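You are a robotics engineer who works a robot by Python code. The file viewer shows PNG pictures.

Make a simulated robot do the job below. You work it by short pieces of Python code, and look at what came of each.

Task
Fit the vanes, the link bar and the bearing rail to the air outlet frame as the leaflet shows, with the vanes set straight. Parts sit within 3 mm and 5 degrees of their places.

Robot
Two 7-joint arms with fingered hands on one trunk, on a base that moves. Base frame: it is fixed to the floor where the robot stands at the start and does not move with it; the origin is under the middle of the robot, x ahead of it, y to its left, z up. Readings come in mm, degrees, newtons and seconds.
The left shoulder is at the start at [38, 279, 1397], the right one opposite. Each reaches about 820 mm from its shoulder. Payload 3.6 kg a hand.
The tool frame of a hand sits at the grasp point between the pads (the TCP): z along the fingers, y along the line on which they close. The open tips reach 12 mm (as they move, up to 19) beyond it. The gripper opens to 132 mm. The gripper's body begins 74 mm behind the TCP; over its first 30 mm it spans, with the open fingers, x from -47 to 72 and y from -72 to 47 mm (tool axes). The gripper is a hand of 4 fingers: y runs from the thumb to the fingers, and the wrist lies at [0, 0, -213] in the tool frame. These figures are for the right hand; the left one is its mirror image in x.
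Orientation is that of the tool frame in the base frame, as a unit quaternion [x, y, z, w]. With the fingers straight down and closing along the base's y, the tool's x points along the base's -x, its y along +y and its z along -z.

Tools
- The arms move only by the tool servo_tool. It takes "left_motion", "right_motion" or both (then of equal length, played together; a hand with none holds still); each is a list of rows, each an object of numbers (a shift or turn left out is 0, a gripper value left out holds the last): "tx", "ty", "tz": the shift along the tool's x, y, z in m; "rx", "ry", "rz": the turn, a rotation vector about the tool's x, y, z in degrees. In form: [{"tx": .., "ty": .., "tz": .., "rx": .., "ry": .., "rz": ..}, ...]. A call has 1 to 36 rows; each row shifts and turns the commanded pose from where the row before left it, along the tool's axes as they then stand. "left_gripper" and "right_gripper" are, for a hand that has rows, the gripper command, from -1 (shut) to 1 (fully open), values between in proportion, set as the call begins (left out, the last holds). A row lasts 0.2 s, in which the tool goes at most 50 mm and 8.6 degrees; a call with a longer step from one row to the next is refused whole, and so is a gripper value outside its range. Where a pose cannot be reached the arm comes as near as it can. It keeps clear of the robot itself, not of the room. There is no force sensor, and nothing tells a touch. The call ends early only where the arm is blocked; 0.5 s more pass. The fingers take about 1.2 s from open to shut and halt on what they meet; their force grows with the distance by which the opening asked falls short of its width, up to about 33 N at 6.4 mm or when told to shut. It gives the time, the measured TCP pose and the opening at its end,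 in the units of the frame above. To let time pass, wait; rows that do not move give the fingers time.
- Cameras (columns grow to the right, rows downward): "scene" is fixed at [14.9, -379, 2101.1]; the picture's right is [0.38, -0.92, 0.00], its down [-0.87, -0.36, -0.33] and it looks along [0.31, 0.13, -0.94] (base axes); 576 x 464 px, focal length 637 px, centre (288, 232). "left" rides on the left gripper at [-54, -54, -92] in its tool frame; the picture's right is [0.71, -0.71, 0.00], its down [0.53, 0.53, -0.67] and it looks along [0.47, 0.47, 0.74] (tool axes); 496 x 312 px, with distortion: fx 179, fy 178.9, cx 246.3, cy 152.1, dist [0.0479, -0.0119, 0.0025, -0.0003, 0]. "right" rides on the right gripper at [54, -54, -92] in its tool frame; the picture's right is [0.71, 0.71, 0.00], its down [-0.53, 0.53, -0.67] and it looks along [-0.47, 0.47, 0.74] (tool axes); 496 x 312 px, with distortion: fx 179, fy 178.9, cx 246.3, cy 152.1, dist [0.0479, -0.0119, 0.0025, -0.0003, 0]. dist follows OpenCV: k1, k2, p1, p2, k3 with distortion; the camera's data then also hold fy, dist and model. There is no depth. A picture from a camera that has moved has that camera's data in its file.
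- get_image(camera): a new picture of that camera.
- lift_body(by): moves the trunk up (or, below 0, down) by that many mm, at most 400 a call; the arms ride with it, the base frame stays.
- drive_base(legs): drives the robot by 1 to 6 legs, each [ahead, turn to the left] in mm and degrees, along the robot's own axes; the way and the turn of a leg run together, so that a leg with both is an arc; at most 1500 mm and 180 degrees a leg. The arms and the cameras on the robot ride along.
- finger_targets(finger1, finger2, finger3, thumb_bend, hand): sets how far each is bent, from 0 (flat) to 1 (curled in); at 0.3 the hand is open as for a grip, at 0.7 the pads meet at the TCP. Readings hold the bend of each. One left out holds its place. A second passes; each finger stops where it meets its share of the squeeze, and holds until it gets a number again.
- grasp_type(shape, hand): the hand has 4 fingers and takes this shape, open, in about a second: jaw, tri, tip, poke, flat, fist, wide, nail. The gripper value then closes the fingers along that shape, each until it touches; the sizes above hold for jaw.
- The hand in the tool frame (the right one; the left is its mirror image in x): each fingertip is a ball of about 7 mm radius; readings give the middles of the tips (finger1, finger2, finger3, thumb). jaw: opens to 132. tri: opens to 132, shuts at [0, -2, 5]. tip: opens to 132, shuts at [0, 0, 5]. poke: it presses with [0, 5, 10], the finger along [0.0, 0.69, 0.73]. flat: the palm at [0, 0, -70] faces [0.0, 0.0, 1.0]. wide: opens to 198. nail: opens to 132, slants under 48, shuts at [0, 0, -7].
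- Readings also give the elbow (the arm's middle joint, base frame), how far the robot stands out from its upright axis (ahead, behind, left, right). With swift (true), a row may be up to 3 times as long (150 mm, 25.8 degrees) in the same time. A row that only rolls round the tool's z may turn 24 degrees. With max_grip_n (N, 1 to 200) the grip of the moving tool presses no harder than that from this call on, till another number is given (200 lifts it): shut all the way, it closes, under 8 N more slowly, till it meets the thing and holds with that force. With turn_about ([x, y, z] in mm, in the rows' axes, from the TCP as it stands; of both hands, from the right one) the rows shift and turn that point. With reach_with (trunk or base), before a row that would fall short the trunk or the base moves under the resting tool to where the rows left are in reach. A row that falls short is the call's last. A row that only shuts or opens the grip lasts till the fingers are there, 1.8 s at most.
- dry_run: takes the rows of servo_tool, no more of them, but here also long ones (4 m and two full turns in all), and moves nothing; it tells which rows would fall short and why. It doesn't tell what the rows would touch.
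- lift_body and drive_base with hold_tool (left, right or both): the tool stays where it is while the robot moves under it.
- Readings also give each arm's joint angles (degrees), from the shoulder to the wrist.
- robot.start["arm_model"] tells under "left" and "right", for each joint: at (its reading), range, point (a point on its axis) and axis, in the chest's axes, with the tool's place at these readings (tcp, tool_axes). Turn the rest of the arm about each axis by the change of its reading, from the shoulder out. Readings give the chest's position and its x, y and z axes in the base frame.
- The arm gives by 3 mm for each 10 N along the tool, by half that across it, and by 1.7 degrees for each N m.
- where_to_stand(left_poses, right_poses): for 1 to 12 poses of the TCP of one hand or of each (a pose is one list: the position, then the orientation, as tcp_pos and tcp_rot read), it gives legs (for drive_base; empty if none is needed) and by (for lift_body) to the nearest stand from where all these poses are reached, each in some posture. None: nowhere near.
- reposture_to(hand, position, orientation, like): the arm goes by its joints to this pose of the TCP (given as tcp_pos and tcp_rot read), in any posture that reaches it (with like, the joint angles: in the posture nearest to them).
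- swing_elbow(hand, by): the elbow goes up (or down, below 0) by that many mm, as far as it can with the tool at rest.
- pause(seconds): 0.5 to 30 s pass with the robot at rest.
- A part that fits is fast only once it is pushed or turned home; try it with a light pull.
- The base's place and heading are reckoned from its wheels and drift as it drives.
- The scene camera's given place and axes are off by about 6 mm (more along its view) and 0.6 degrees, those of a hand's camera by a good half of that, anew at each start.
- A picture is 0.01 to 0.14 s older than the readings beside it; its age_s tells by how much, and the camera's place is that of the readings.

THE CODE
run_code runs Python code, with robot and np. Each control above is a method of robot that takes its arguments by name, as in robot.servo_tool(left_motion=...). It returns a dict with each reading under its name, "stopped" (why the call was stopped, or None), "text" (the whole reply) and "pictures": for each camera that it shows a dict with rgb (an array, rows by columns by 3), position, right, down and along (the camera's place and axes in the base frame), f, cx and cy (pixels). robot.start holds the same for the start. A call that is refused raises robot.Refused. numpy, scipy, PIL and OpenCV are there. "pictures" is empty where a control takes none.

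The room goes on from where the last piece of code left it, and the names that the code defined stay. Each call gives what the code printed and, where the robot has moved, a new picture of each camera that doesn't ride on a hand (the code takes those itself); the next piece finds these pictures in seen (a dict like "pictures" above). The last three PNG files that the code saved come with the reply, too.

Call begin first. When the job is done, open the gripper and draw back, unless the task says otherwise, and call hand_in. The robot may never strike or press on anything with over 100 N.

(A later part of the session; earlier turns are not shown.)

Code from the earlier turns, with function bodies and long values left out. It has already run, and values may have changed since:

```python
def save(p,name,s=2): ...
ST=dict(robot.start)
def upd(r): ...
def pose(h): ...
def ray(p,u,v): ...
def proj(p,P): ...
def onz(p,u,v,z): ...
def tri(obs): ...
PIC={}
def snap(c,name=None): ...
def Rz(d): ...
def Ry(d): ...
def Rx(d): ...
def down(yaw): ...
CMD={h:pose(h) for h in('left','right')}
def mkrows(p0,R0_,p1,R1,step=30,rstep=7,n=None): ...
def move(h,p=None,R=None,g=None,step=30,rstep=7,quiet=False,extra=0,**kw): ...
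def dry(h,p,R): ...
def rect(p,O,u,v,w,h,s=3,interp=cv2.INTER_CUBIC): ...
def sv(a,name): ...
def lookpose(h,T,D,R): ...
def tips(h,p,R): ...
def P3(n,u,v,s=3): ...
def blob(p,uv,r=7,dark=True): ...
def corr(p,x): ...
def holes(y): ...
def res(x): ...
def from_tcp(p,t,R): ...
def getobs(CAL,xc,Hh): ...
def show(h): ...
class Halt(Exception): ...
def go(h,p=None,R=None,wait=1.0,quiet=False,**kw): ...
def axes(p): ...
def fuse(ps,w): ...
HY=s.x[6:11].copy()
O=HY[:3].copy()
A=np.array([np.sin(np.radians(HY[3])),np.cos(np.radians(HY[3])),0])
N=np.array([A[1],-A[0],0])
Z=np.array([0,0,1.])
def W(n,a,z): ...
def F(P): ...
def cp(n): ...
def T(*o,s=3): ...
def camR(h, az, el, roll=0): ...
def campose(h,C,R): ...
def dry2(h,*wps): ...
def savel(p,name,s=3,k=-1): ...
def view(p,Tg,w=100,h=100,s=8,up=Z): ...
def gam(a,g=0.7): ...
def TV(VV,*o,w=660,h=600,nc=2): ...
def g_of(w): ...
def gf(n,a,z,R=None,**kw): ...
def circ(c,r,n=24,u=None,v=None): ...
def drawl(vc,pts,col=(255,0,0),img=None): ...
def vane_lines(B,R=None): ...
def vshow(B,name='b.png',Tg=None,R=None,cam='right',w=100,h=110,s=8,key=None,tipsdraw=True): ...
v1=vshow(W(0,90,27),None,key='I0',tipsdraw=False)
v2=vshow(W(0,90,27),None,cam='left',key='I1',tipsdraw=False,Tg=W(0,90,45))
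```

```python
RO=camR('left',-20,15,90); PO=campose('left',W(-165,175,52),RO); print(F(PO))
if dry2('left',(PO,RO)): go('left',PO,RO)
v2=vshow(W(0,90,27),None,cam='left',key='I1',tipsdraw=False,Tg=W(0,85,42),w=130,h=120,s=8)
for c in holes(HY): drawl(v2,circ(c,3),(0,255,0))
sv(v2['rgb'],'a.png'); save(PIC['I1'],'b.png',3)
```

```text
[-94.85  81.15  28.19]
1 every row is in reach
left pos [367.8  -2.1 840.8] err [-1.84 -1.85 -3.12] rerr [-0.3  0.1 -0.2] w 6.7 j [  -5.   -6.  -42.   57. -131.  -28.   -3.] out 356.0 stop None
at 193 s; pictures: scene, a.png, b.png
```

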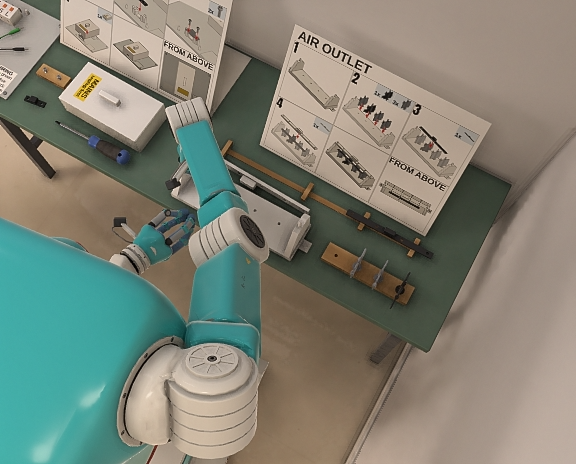

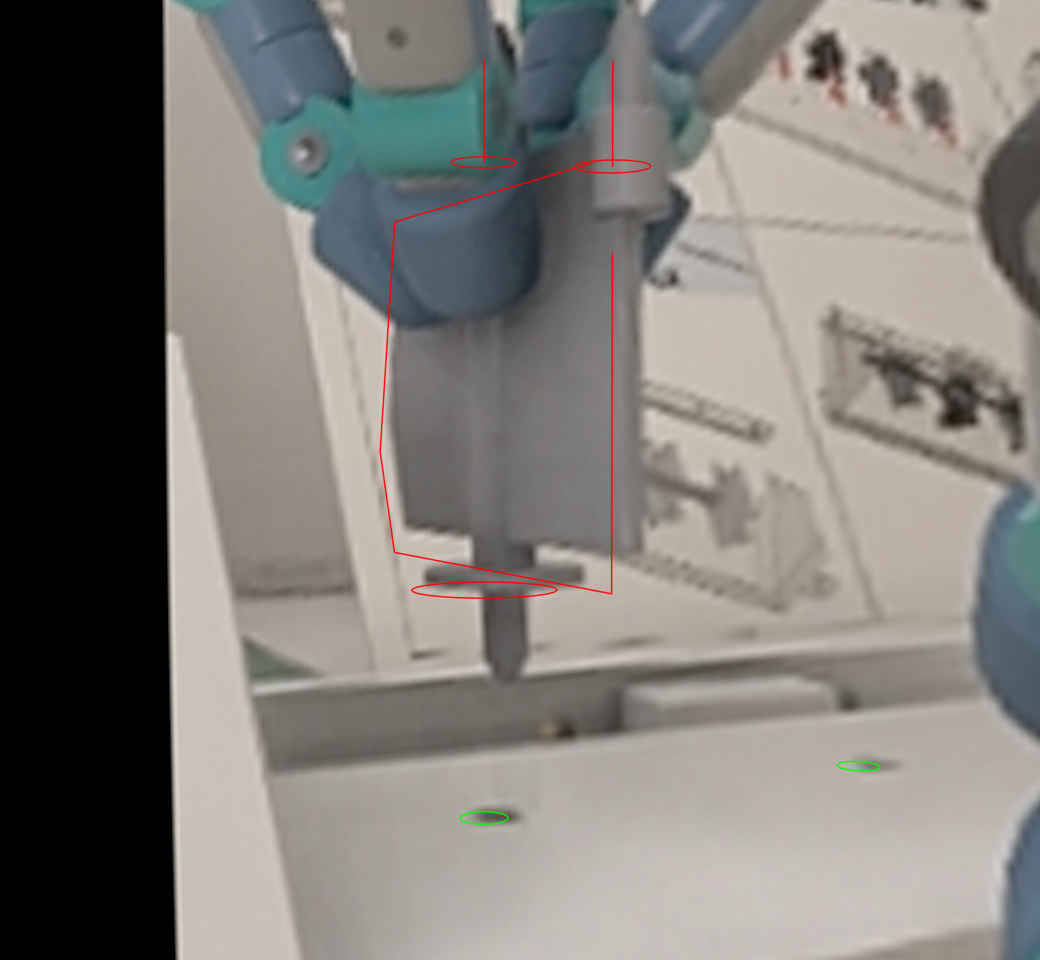

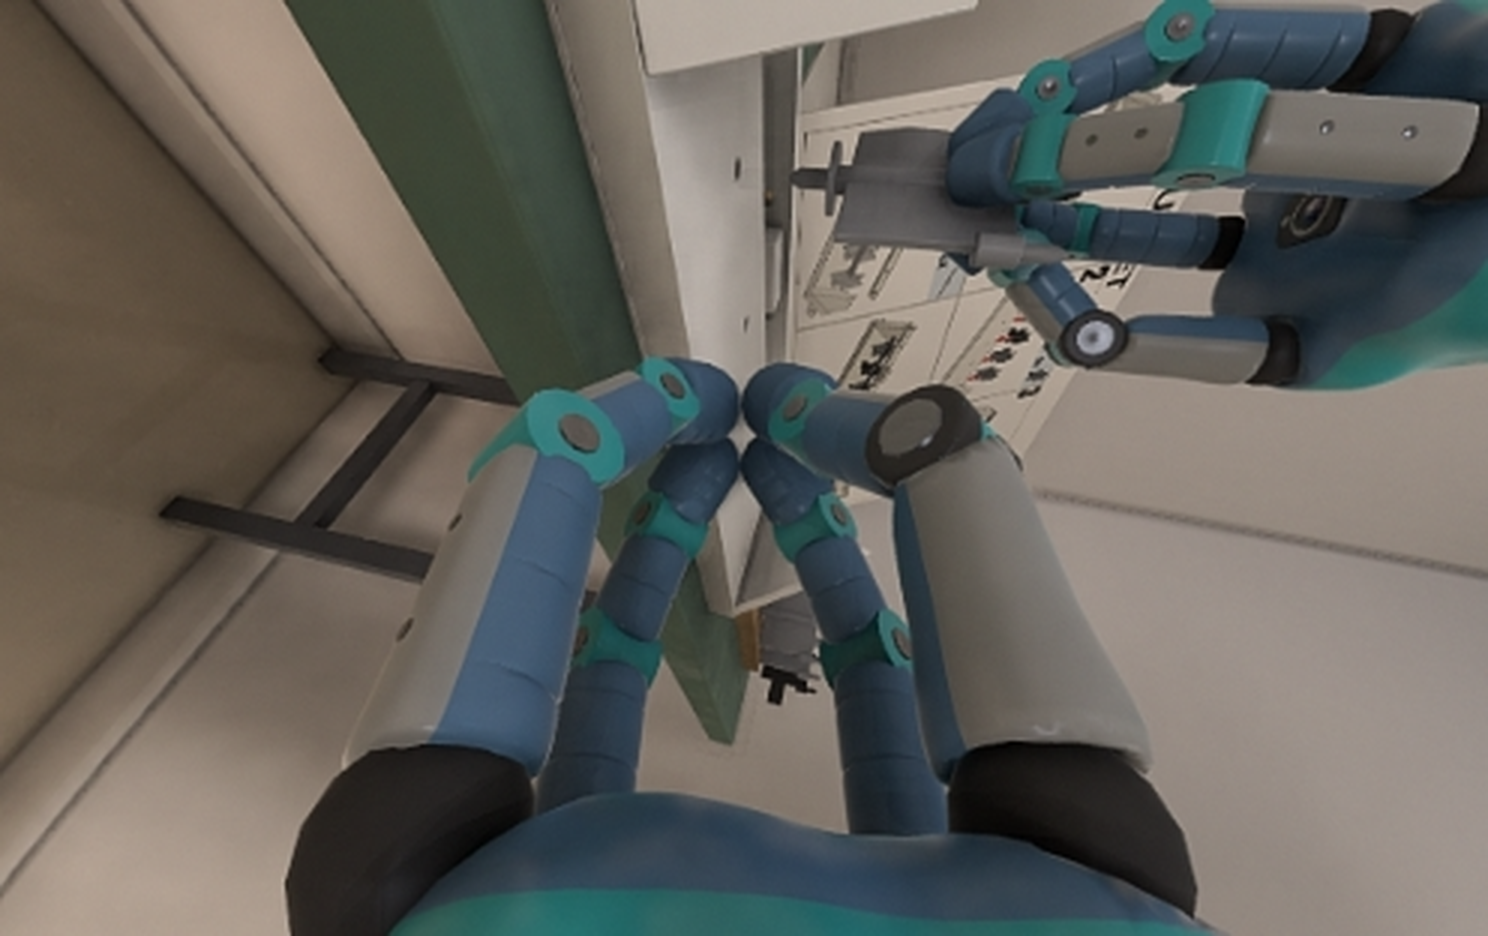

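```python
def two(a_h,zb,name='a.png',n=0):
    p=snap('right','tr'); v1=view(p,W(n,a_h,zb+10),70,70,11); v1['rgb']=gam(v1['rgb'])
    q=cp(p); Hh=holes(HY); 
    for j in range(4):
        uv=proj(q,Hh[j])[0]; b=blob(p,uv,7)
        if b is not None: print('hole',j,'seen at',F(onz(q,*b,O[2]))-F(Hh[j]))
    drawl(v1,circ(W(n,a_h,zb+1.5),9.7))
    p=snap('left','tl'); v2=view(p,W(n,a_h,zb+10),70,70,11); v2['rgb']=gam(v2['rgb'])
    drawl(v2,np.array([W(n,a_h,-8),W(n,a_h,-3)]))
    sv(np.hstack([v1['rgb'],v2['rgb']]),name); return v1,v2
gf(1.7,90,59,step=8)
_=two(90,15)
```

```text
R at [ 1.55 90.99 59.57] err [-0.15  0.99  0.57] rerr [-0.1 -0.2 -0.1] w 5.7 out 357.0 j6 -70.3
hole 1 seen at [-0.69 -0.45  0.  ]
hole 2 seen at [-0.62 -0.41  0.  ]
hole 3 seen at [-0.63 -0.2   0.  ]
at 195 s; pictures: scene, a.png
```

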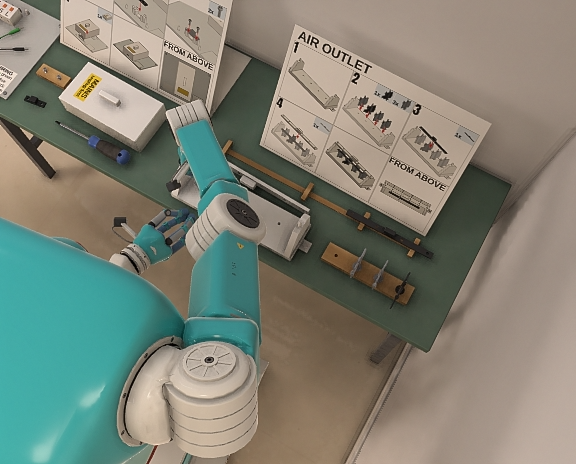

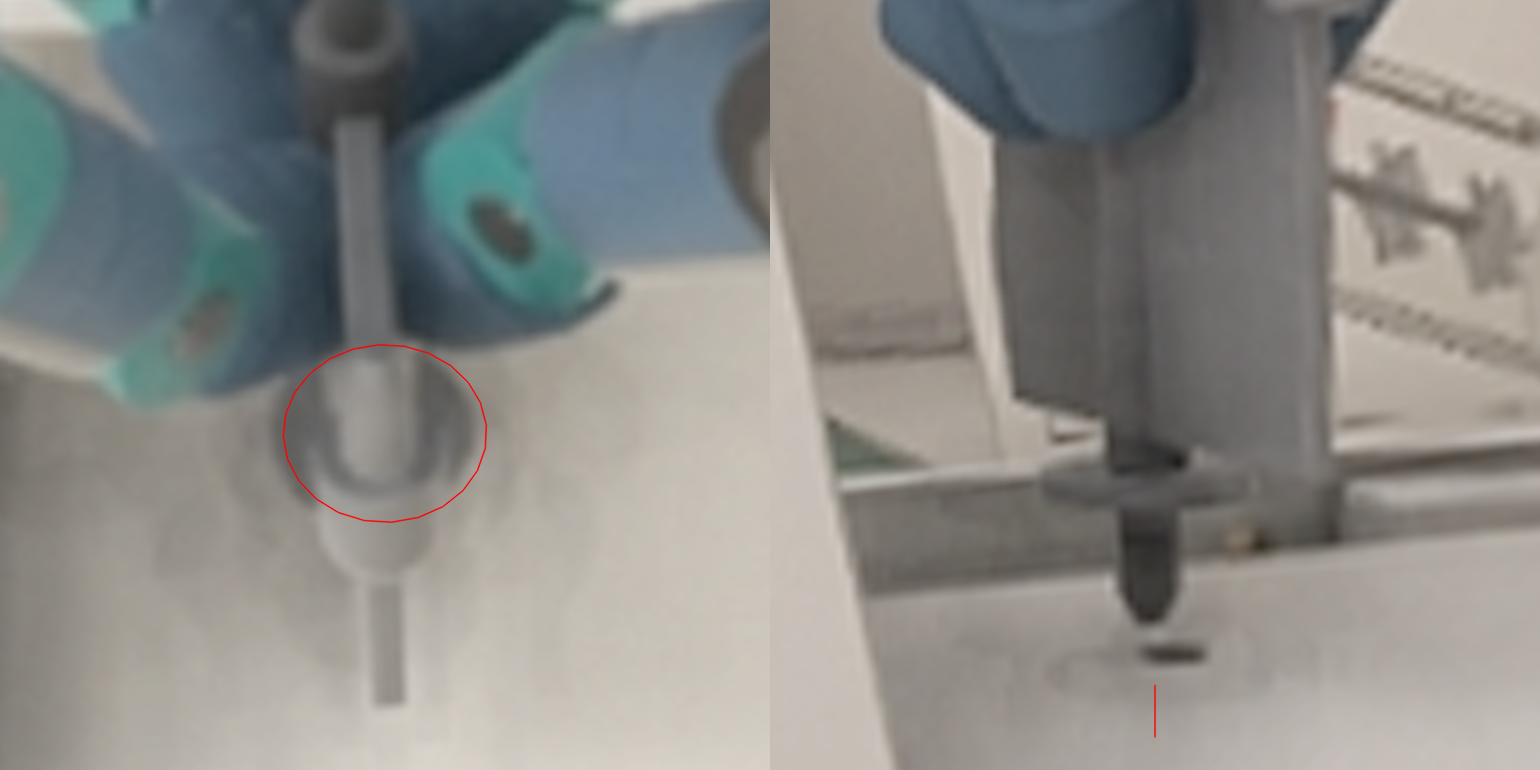

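```python
gf(1.0,88.4,59)
_=two(90,15)
```

```text
R at [ 0.67 89.96 59.97] err [-0.33  1.56  0.97] rerr [ 0.1 -0.2 -0.1] w 5.8 out 356.0 j6 -71.0
hole 1 seen at [-0.18 -0.19  0.  ]
hole 2 seen at [-0.32 -0.06  0.  ]
hole 3 seen at [-0.26  0.22  0.  ]
at 197 s; pictures: scene, a.png
```

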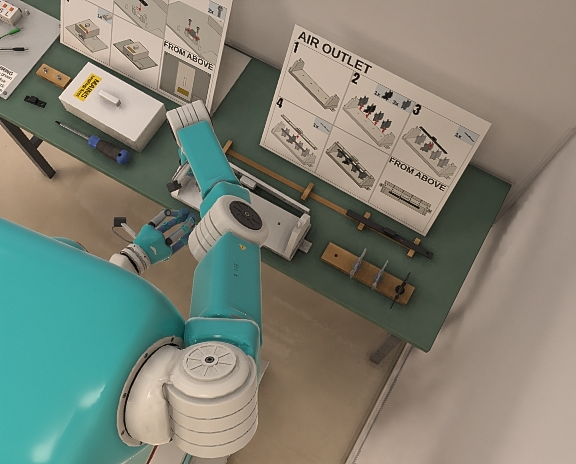

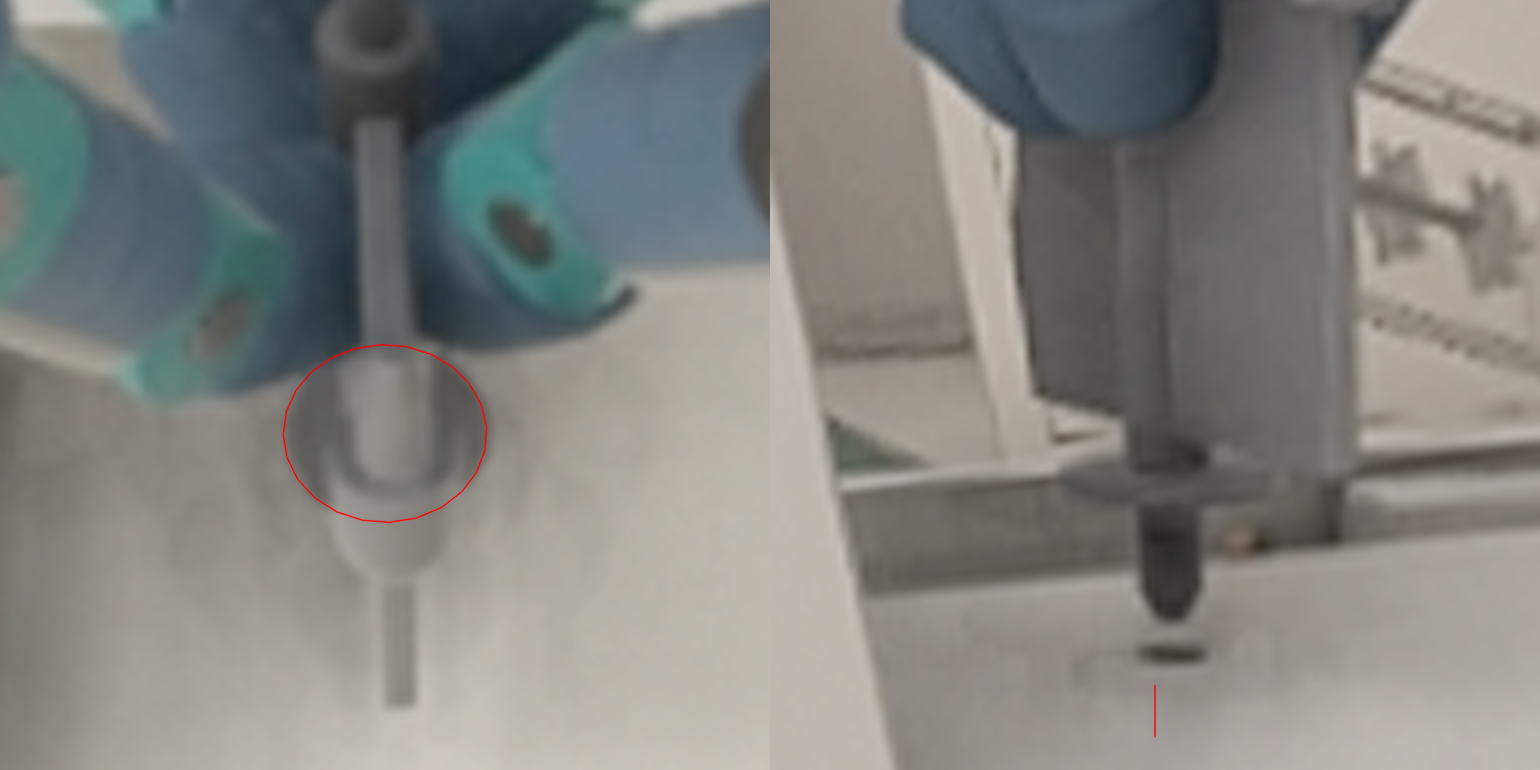

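```python
gf(1.0,88.4,52,step=2)
_=two(90,8)
```

```text
R at [ 1.6  89.78 52.37] err [0.6  1.38 0.37] rerr [-0.1 -0.2 -0. ] w 5.9 out 357.0 j6 -67.9
hole 1 seen at [-0.23  0.06  0.  ]
hole 2 seen at [-0.08  0.19  0.  ]
hole 3 seen at [-0.05  0.34  0.  ]
at 200 s; pictures: scene, a.png
```

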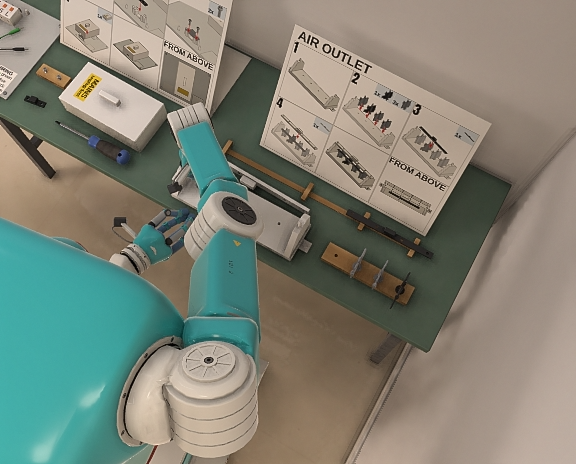

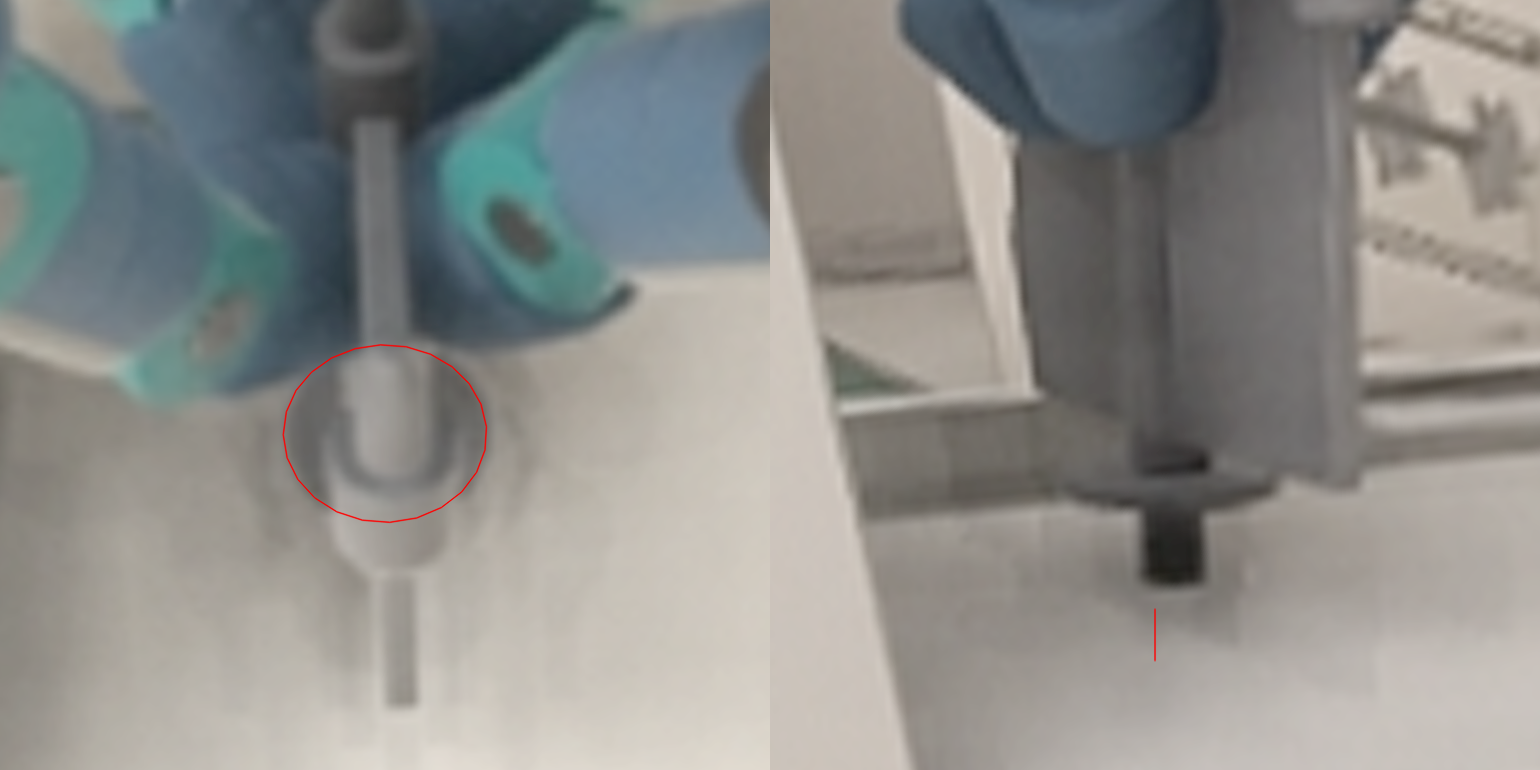

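```python
gf(0.8,87.8,43.5,step=2)
_=two(90,0)
```

```text
R at [ 1.4  89.05 45.37] err [0.6  1.25 1.87] rerr [ 0.2 -0.2 -0.1] w 5.9 out 357.0 j6 -62.5
hole 1 seen at [ 0.7  -0.14  0.  ]
hole 2 seen at [0.6  0.07 0.  ]
hole 3 seen at [0.58 0.38 0.  ]
at 203 s; pictures: scene, a.png
```

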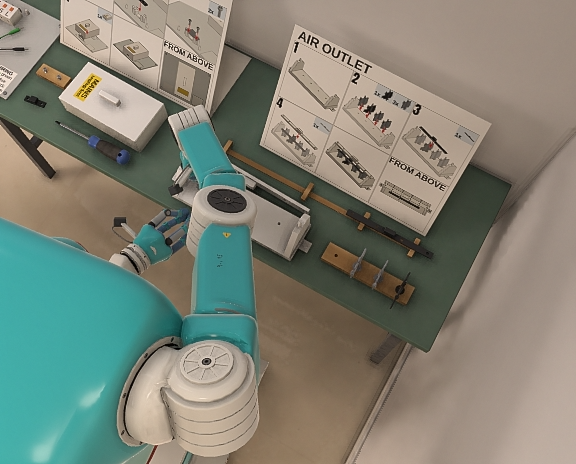

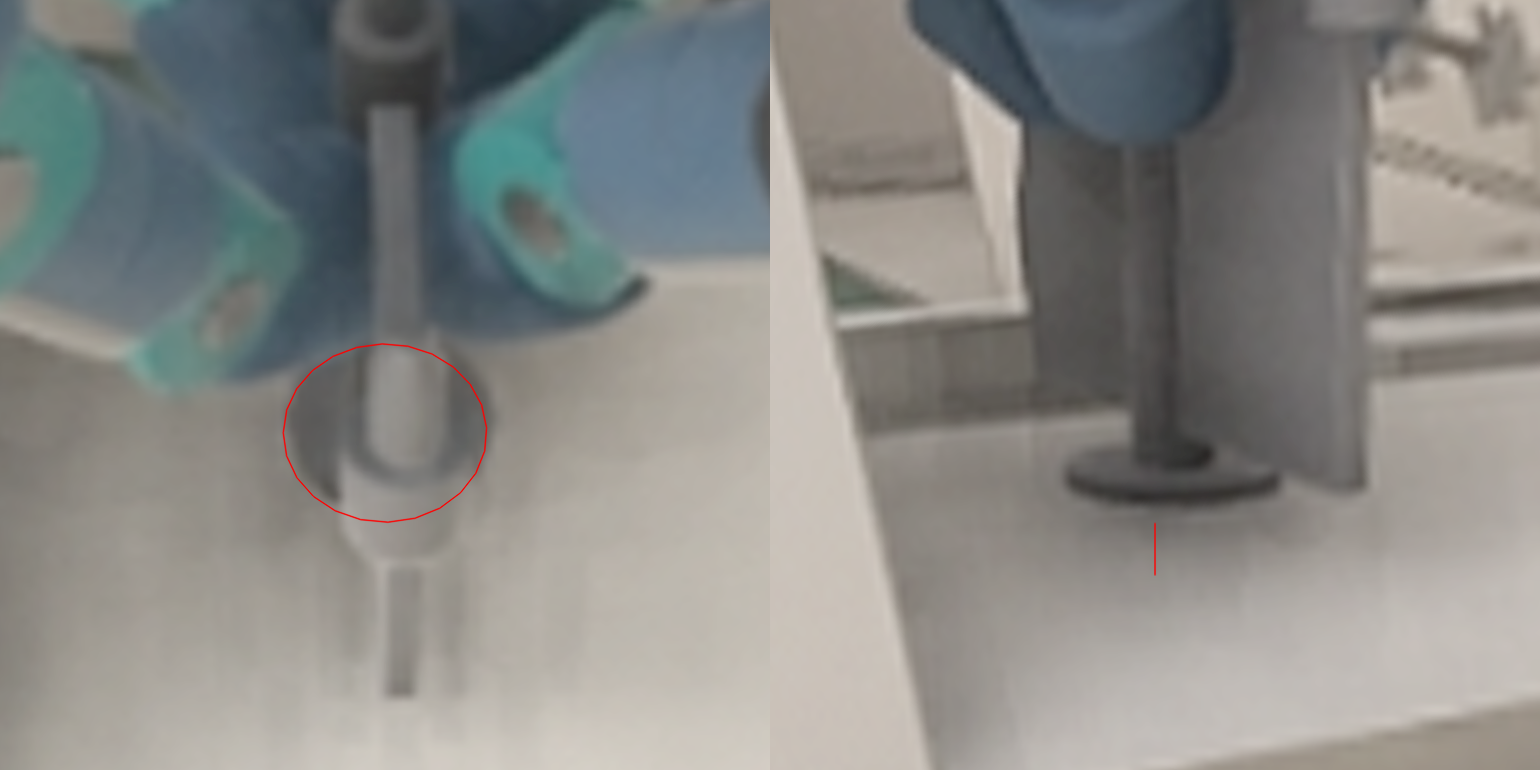

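```python
def vane_lines(B,R=None):
    R=np.stack([N,A,Z],1) if R is None else R
    L=[circ([0,0,1.5],9.7,u=[1,0,0],v=[0,1,0]),circ([0,0,54],4,u=[1,0,0],v=[0,1,0]),circ([-30,0,53],4,u=[1,0,0],v=[0,1,0]),
       np.array([[0,0,54],[0,0,66.5]]),np.array([[-30,0,53],[-30,0,64]]),np.array([[-30,0,40],[-30,0,5],[28,0,5],[33,0,18],[27.5,0,51],[-26,0,51]])]
    return [B+l@R.T for l in L]
gf(0.8,87.8,44.5,g=g_of(28),extra=3)
v0=vshow(W(0,90,0),None,tipsdraw=False,w=70,s=8)
gf(0.8,87.8,95,step=12)
v1=vshow(W(0,90,0),None,tipsdraw=False,w=70,s=8,key='J0')
v2=vshow(W(0,90,0),None,cam='left',tipsdraw=False,w=70,s=8,key='J1')
sv(np.hstack([v0['rgb'],v1['rgb'],v2['rgb']]),'a.png')
```

```text
R at [-0.11 88.25 47.57] err [-0.91  0.45  3.07] rerr [ 0.  -0.3 -0. ] w 27.7 out 357.0 j6 -63.0
R at [ 1.07 87.7  95.07] err [ 0.27 -0.1   0.07] rerr [-0.1 -0.1 -0.2] w 27.7 out 350.0 j6 -71.7
at 208 s; pictures: scene, a.png
```

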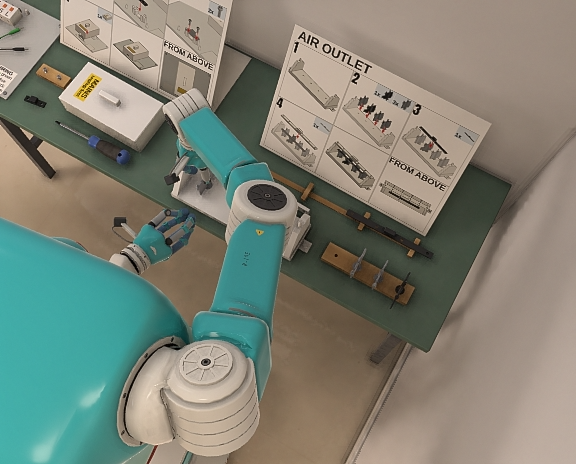

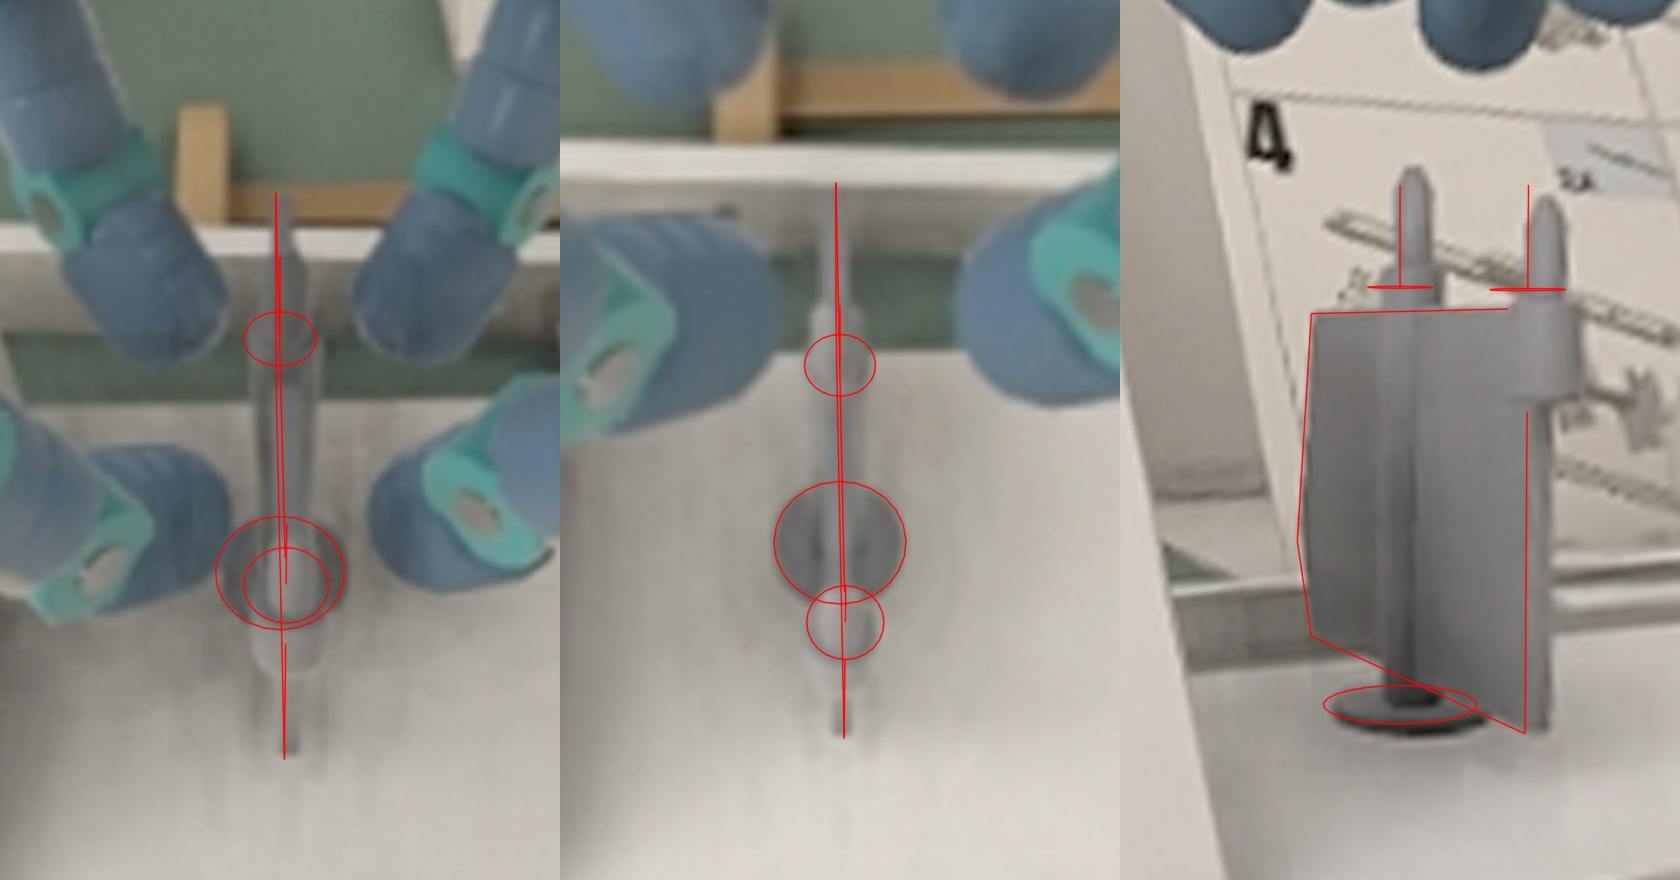

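```python
gf(0,60,110,wait=0)
gf(-2,-200,110,wait=0); print(ST['right_elbow'],ST['right_joint angles'])
gf(-2,-290,100,wait=0); print(ST['right_elbow'],ST['right_joint angles'])
r=upd(robot.swing_elbow(hand='right',by=-25)); print(ST['right_elbow'],ST['stands out'],ST['right_joint angles'])
gf(-2,-335,100,wait=0); print(ST['right_elbow'],ST['right_joint angles'])
```

```text
R at [  0.39  60.48 111.07] err [0.39 0.48 1.07] rerr [-0.1 -0.1 -0.2] w 27.7 out 349.0 j6 -74.8
R at [  -2.23 -198.55  113.57] err [-0.23  1.45  3.57] rerr [-0.1 -0.1 -0. ] w 27.7 out 545.0 j6 -68.4
[238.6, -480.6, 1260.8] [46.2, 51.0, -72.3, 91.2, 64.9, -68.4, 14.0]
elbow lowered; out 569.0
Traceback (most recent call last):
  File "code39", line 4, in <module>
    gf(-2,-290,100,wait=0); print(ST['right_elbow'],ST['right_joint angles'])
    ~~^^^^^^^^^^^^^^^^^^^^
  File "code28", line 7, in gf
    r=go('right',W(n,a,z),R,quiet=True,**kw); p,Rm=pose('right')
  File "code19", line 23, in go
    if ST['stands out'][3]>565: raise Halt('wall')
                                ^^^^^^^^^^^^^^^^^^
Halt: wall
at 215 s; pictures: scene
```

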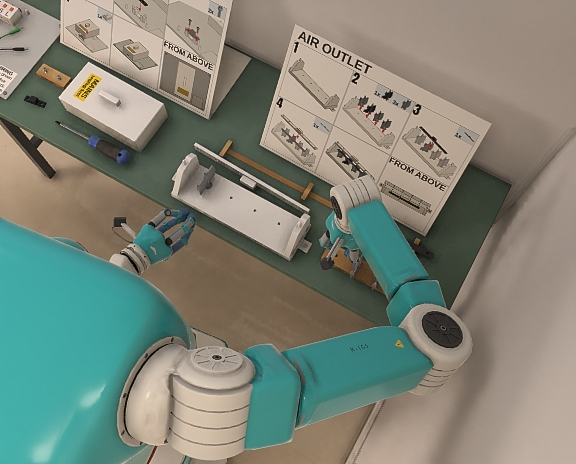

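```python
def tuck(z=1100):
    by=z-ST['right_elbow'][2]
    if by<-5:
        r=upd(robot.swing_elbow(hand='right',by=float(by)))
    print('tuck',ST['stopped'],ST['right_elbow'],ST['stands out'][3],ST['right_joint angles'], F(pose('right')[0])-F(CMD['right'][0]))
print(F(CMD['right'][0]))
tuck(1100)
gf(-2,-290,100,wait=0); print(ST['right_elbow'],ST['right_joint angles'])
gf(-2,-335,100,wait=0); print(ST['right_elbow'],ST['right_joint angles'])
```

```text
[  -2. -245.  105.]
tuck None [134.4, -369.4, 1104.1] 430.0 [14.9, 17.5, -4.8, 89.5, 19.3, -102.0, -28.4] [-0.    3.82  2.97]
R at [  -3.51 -287.47  103.27] err [-1.51  2.53  3.27] rerr [ 0.  -0.3 -0. ] w 27.7 out 454.0 j6 -99.9
[122.0, -391.8, 1108.5] [13.1, 21.7, -2.0, 88.2, 22.4, -99.9, -32.4]
R at [  -3.   -332.98  103.07] err [-1.    2.02  3.07] rerr [ 0.1 -0.2 -0. ] w 27.7 out 482.0 j6 -98.3
[116.6, -414.5, 1118.6] [12.1, 25.8, 1.2, 86.0, 25.7, -98.3, -36.8]
at 219 s; pictures: scene
```

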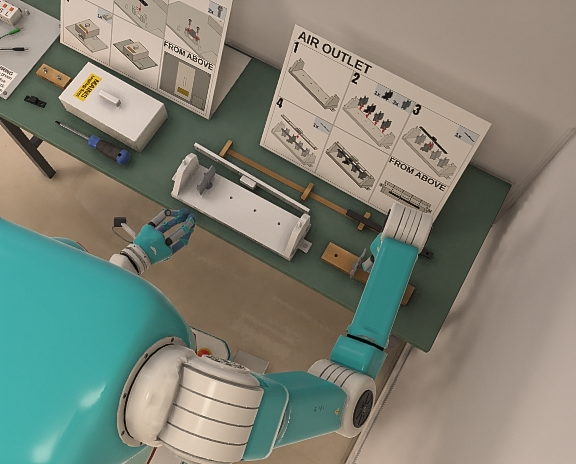

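```python
def rebase(dn,da,dz,h='right'):
    p_,R_=CMD[h]; CMD[h]=(p_+dn*N+da*A+dz*Z,R_)
rebase(-1,2.2,3)
gf(-2.2,-380.2,100,g=g_of(34))
v0=vshow(W(-2.2,-380.2,0),None,w=70,s=8)
gf(-2.2,-380.2,70)
v1=vshow(W(-2.2,-380.2,0),None,w=70,s=8)
gf(-2.2,-380.2,45,step=10)
v2=vshow(W(-2.2,-380.2,0),None,w=70,s=8)
sv(np.hstack([v0['rgb'],v1['rgb'],v2['rgb']]),'a.png')
```

```text
R at [  -1.58 -382.42   98.27] err [ 0.62 -2.22 -1.73] rerr [-0.1 -0.2 -0. ] w 33.4 out 522.0 j6 -95.4
R at [  -1.49 -381.6    67.87] err [ 0.71 -1.4  -2.13] rerr [-0.1 -0.1 -0.1] w 33.4 out 522.0 j6 -90.0
R at [  -1.74 -382.74   44.07] err [ 0.46 -2.54 -0.93] rerr [-0.1 -0.1 -0.1] w 33.4 out 523.0 j6 -85.4
at 224 s; pictures: scene, a.png
```

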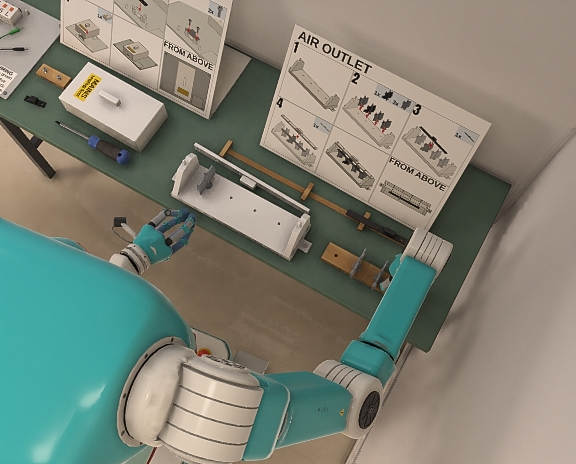

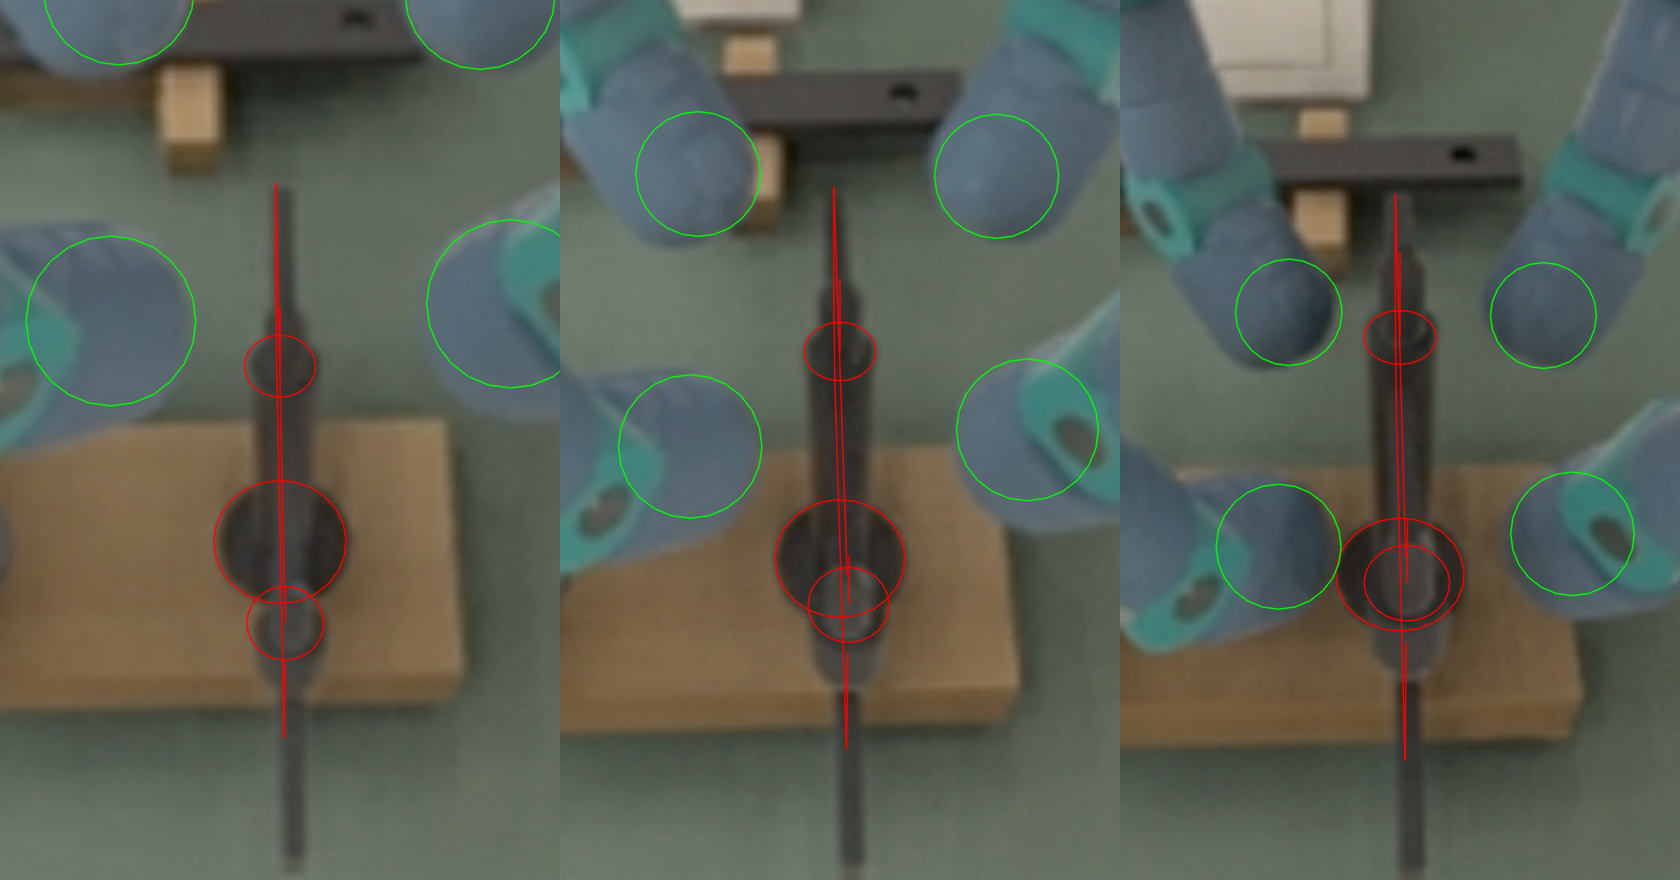

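```python
rebase(0.6,-2.0,-1.6)
gf(-2.2,-380.4,45.5,g=g_of(27))
v0=vshow(W(-2.2,-380.2,0),None,w=70,s=8)
sv(v0['rgb'],'a.png')
```

```text
R at [  -2.41 -380.71   47.57] err [-0.21 -0.31  2.07] rerr [-0.1 -0.1 -0.1] w 26.9 out 518.0 j6 -86.0
at 226 s; pictures: scene, a.png
```

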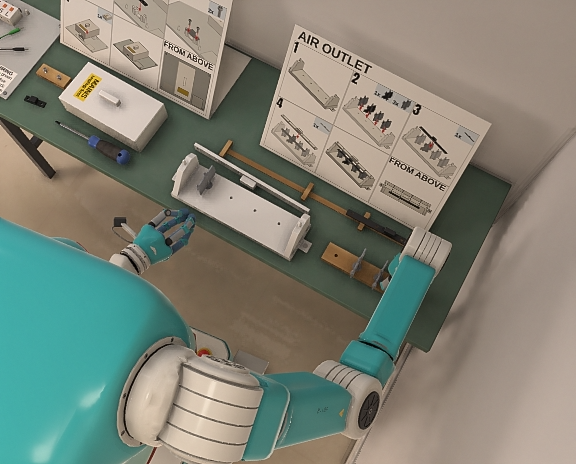

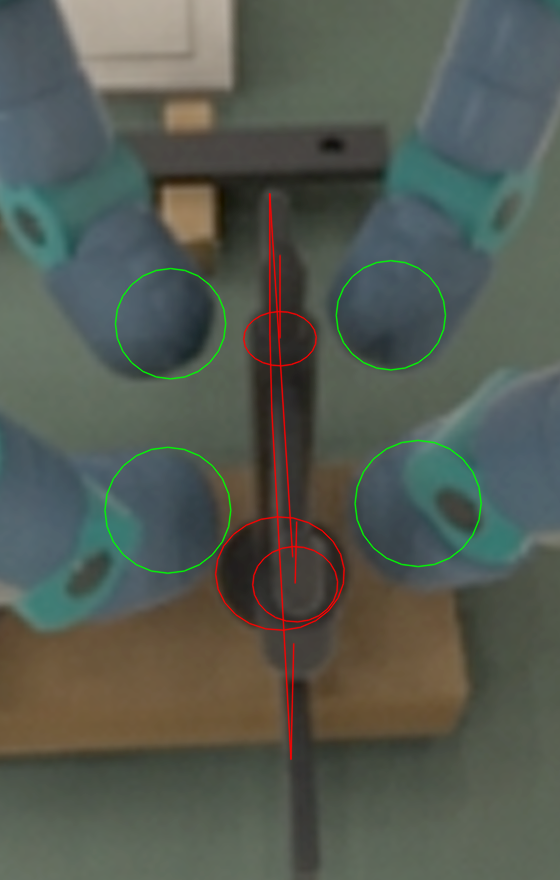

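```python
gf(-2.2,-381.2,45)
v0=vshow(W(-2.2,-380.2,0),None,w=70,s=8,tipsdraw=False)
gf(-2.2,-381.2,45,g=-1,max_grip_n=15,extra=3)
v1=vshow(W(-2.2,-380.2,0),None,w=70,s=8,tipsdraw=False); print(ST['right_fingertips'])
gf(-2.2,-381.2,60,step=4,wait=0)
gf(-2.2,-381.2,75,step=15)
v2=vshow(W(-2.2,-380.2,30),None,w=70,s=8,tipsdraw=False)
sv(np.hstack([v0['rgb'],v1['rgb'],v2['rgb']]),'a.png')
```

```text
R at [  -0.58 -379.26   45.17] err [1.62 1.94 0.17] rerr [ 0.1 -0.3 -0. ] w 26.6 out 518.0 j6 -85.8
R at [  -0.57 -379.36   45.17] err [1.63 1.84 0.17] rerr [ 0.1 -0.3 -0. ] w 4.6 out 515.0 j6 -85.8
[[7.9, -0.2, 5.3], [0.2, 7.7, 4.9], [-7.9, 0.8, 5.1], [0.3, -7.2, 4.7]]
R at [  -2.28 -379.38   61.37] err [-0.08  1.82  1.37] rerr [ 0.1 -0.3 -0. ] w 4.6 out 515.0 j6 -88.9
R at [  -2.   -380.76   77.47] err [0.2  0.44 2.47] rerr [-0.1 -0.1 -0. ] w 4.6 out 516.0 j6 -91.7
at 233 s; pictures: scene, a.png
```

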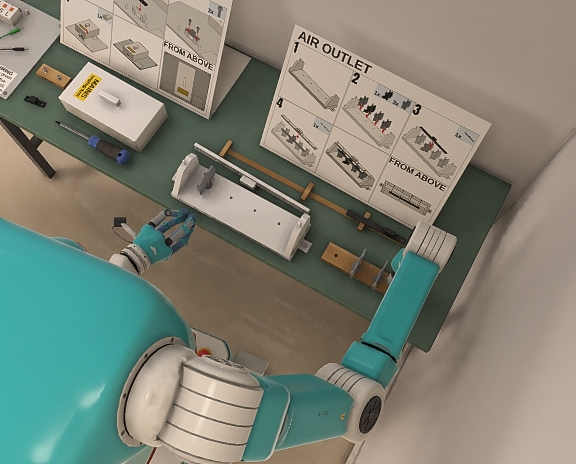

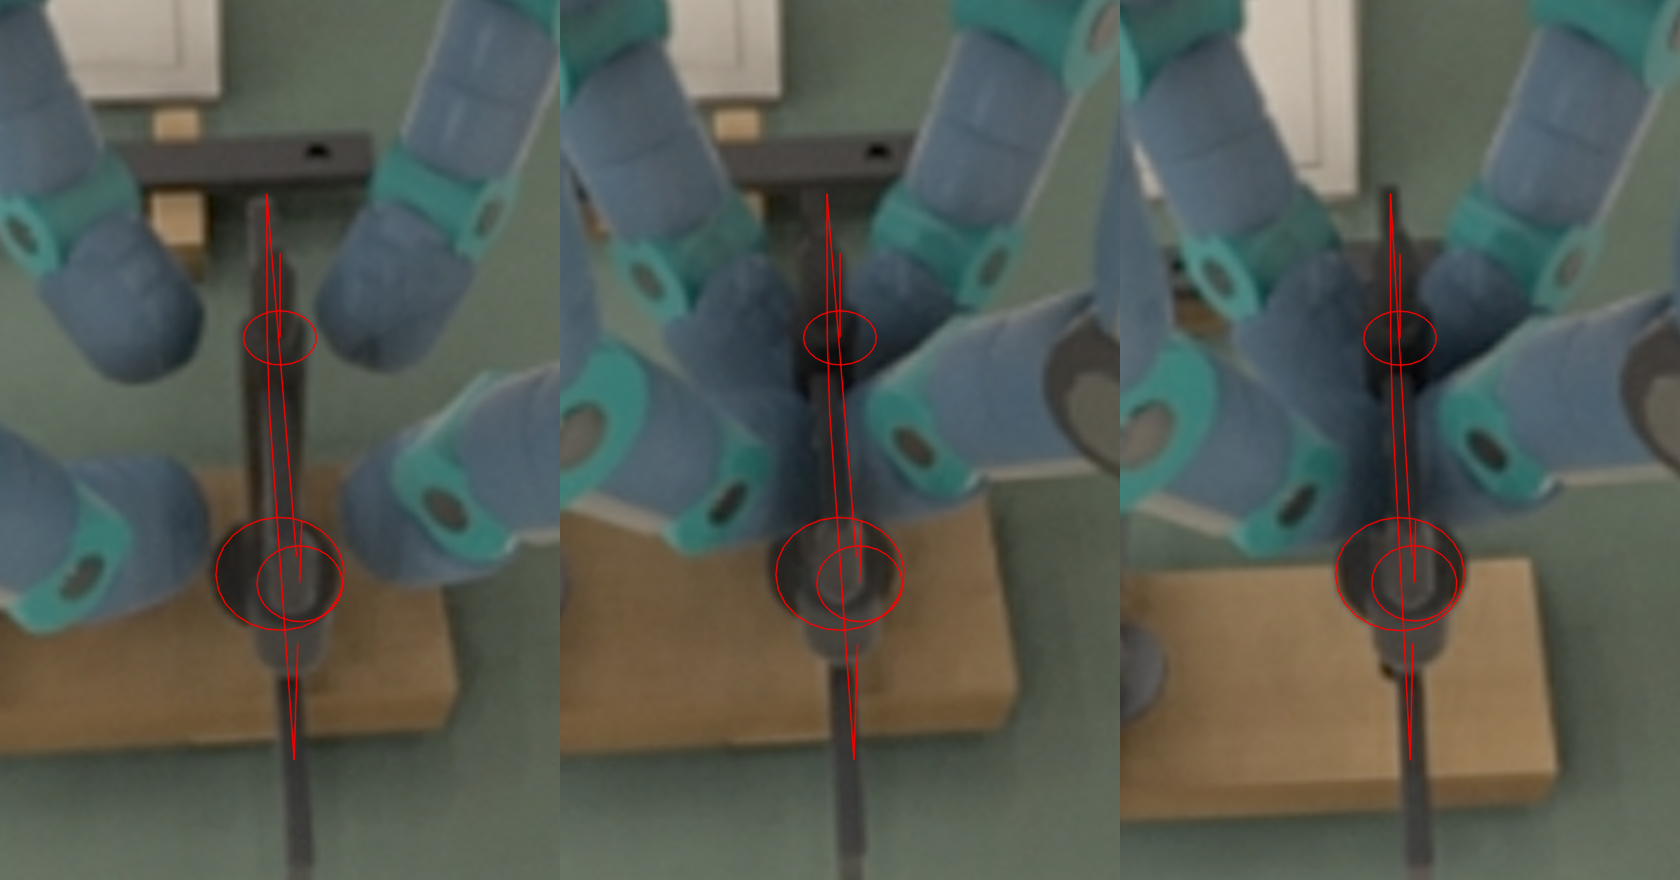

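```python
def observe(a_h,az=-22,cn=-165,da=85,cz=52):
    R=camR('left',az,15,90); P=campose('left',W(cn,a_h+da,cz),R)
    if dry2('left',(P,R)): go('left',P,R); return True
    return False
gf(-2.2,-381.2,150,wait=0)
if not observe(30): observe(30,az=-30,da=105)
gf(0,-100,150,wait=0)
gf(0,30,150,wait=0)
gf(0,30,90,step=15,wait=0)
gf(0,30,60,step=8)
_=two(30,15)
```

```text
R at [  -1.85 -380.33  153.07] err [0.35 0.87 3.07] rerr [-0.1 -0.1 -0.2] w 4.3 out 522.0 j6 -104.5
1 every row is in reach
left pos [358.7 -64.5 843.5] err [ 0.44 -2.81 -0.42] rerr [-0.   0.  -0.2] w 6.7 j [  8.  -7. -67.  47. -98. -44. -12.] out 522.0 stop None
R at [  0.66 -98.83 150.77] err [0.66 1.17 0.77] rerr [ 0.  -0.3 -0.1] w 4.7 out 359.0 j6 -109.3
R at [  0.69  32.78 152.67] err [0.69 2.78 2.67] rerr [-0.1 -0.1 -0.1] w 4.7 out 351.0 j6 -103.5
R at [ 1.16 30.73 90.47] err [1.16 0.73 0.47] rerr [-0.1 -0.1 -0.1] w 4.7 out 351.0 j6 -91.5
R at [ 0.3  29.61 61.37] err [ 0.3  -0.39  1.37] rerr [-0.1 -0.2 -0.1] w 4.7 out 351.0 j6 -85.3
hole 2 seen at [-0.01  0.31  0.  ]
hole 3 seen at [-0.11  0.48  0.  ]
at 247 s; pictures: scene, a.png
```

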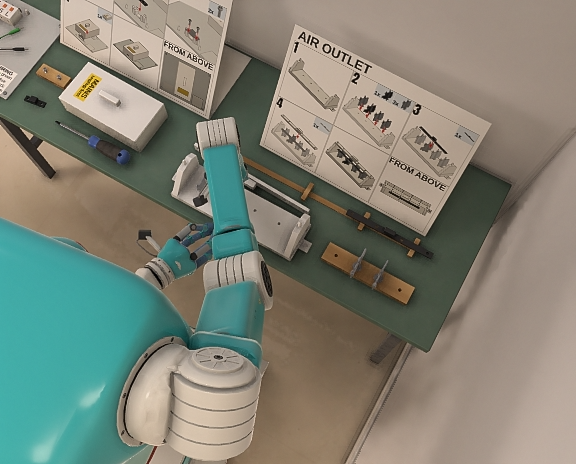

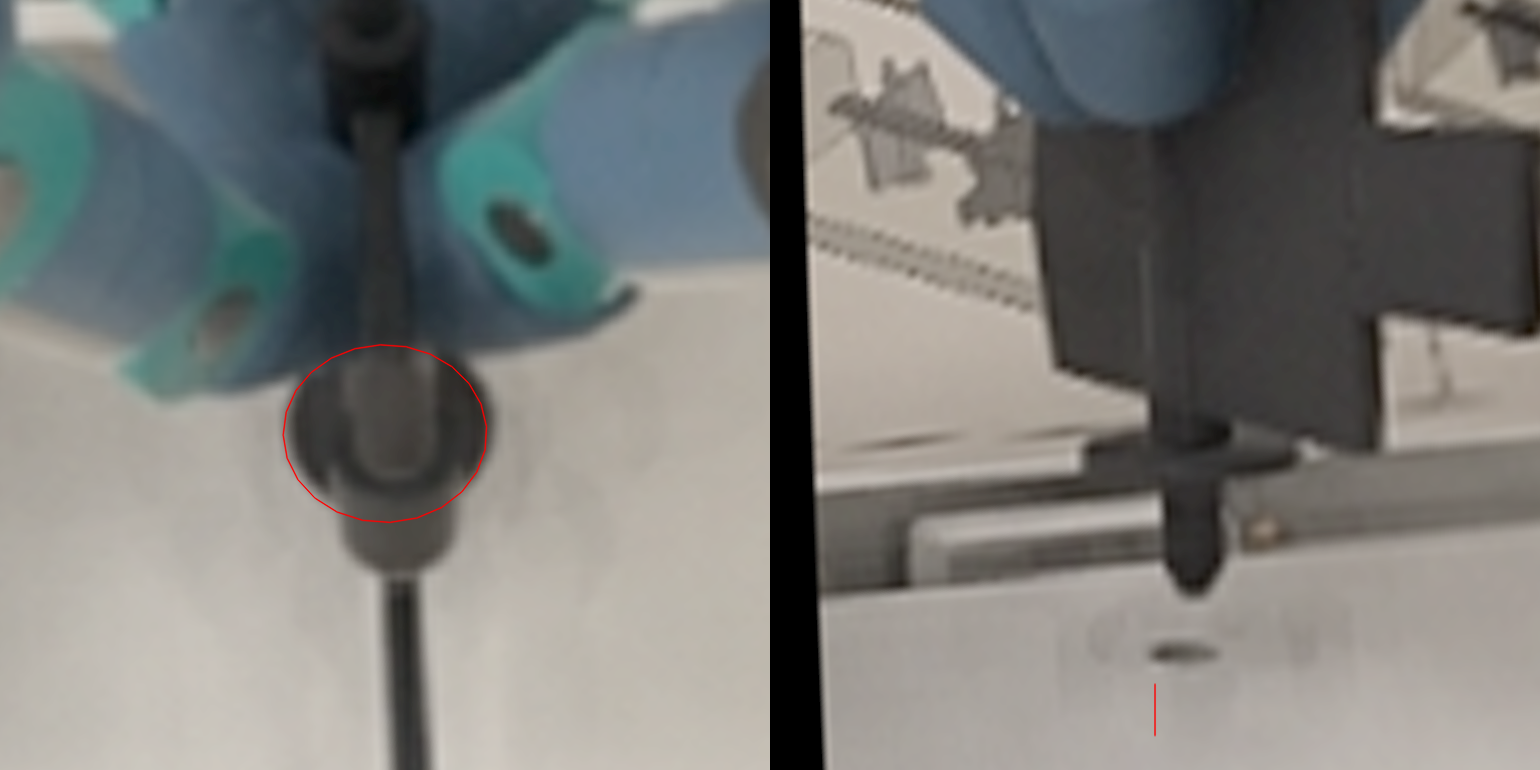

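```python
gf(0,30.7,57,step=2)
_=two(30,14)
```

```text
R at [ 0.69 30.46 58.57] err [ 0.69 -0.24  1.57] rerr [-0.1 -0.1 -0. ] w 4.7 out 352.0 j6 -84.6
hole 2 seen at [0.03 0.5  0.  ]
hole 3 seen at [-0.09  0.71  0.  ]
at 249 s; pictures: scene, a.png
```

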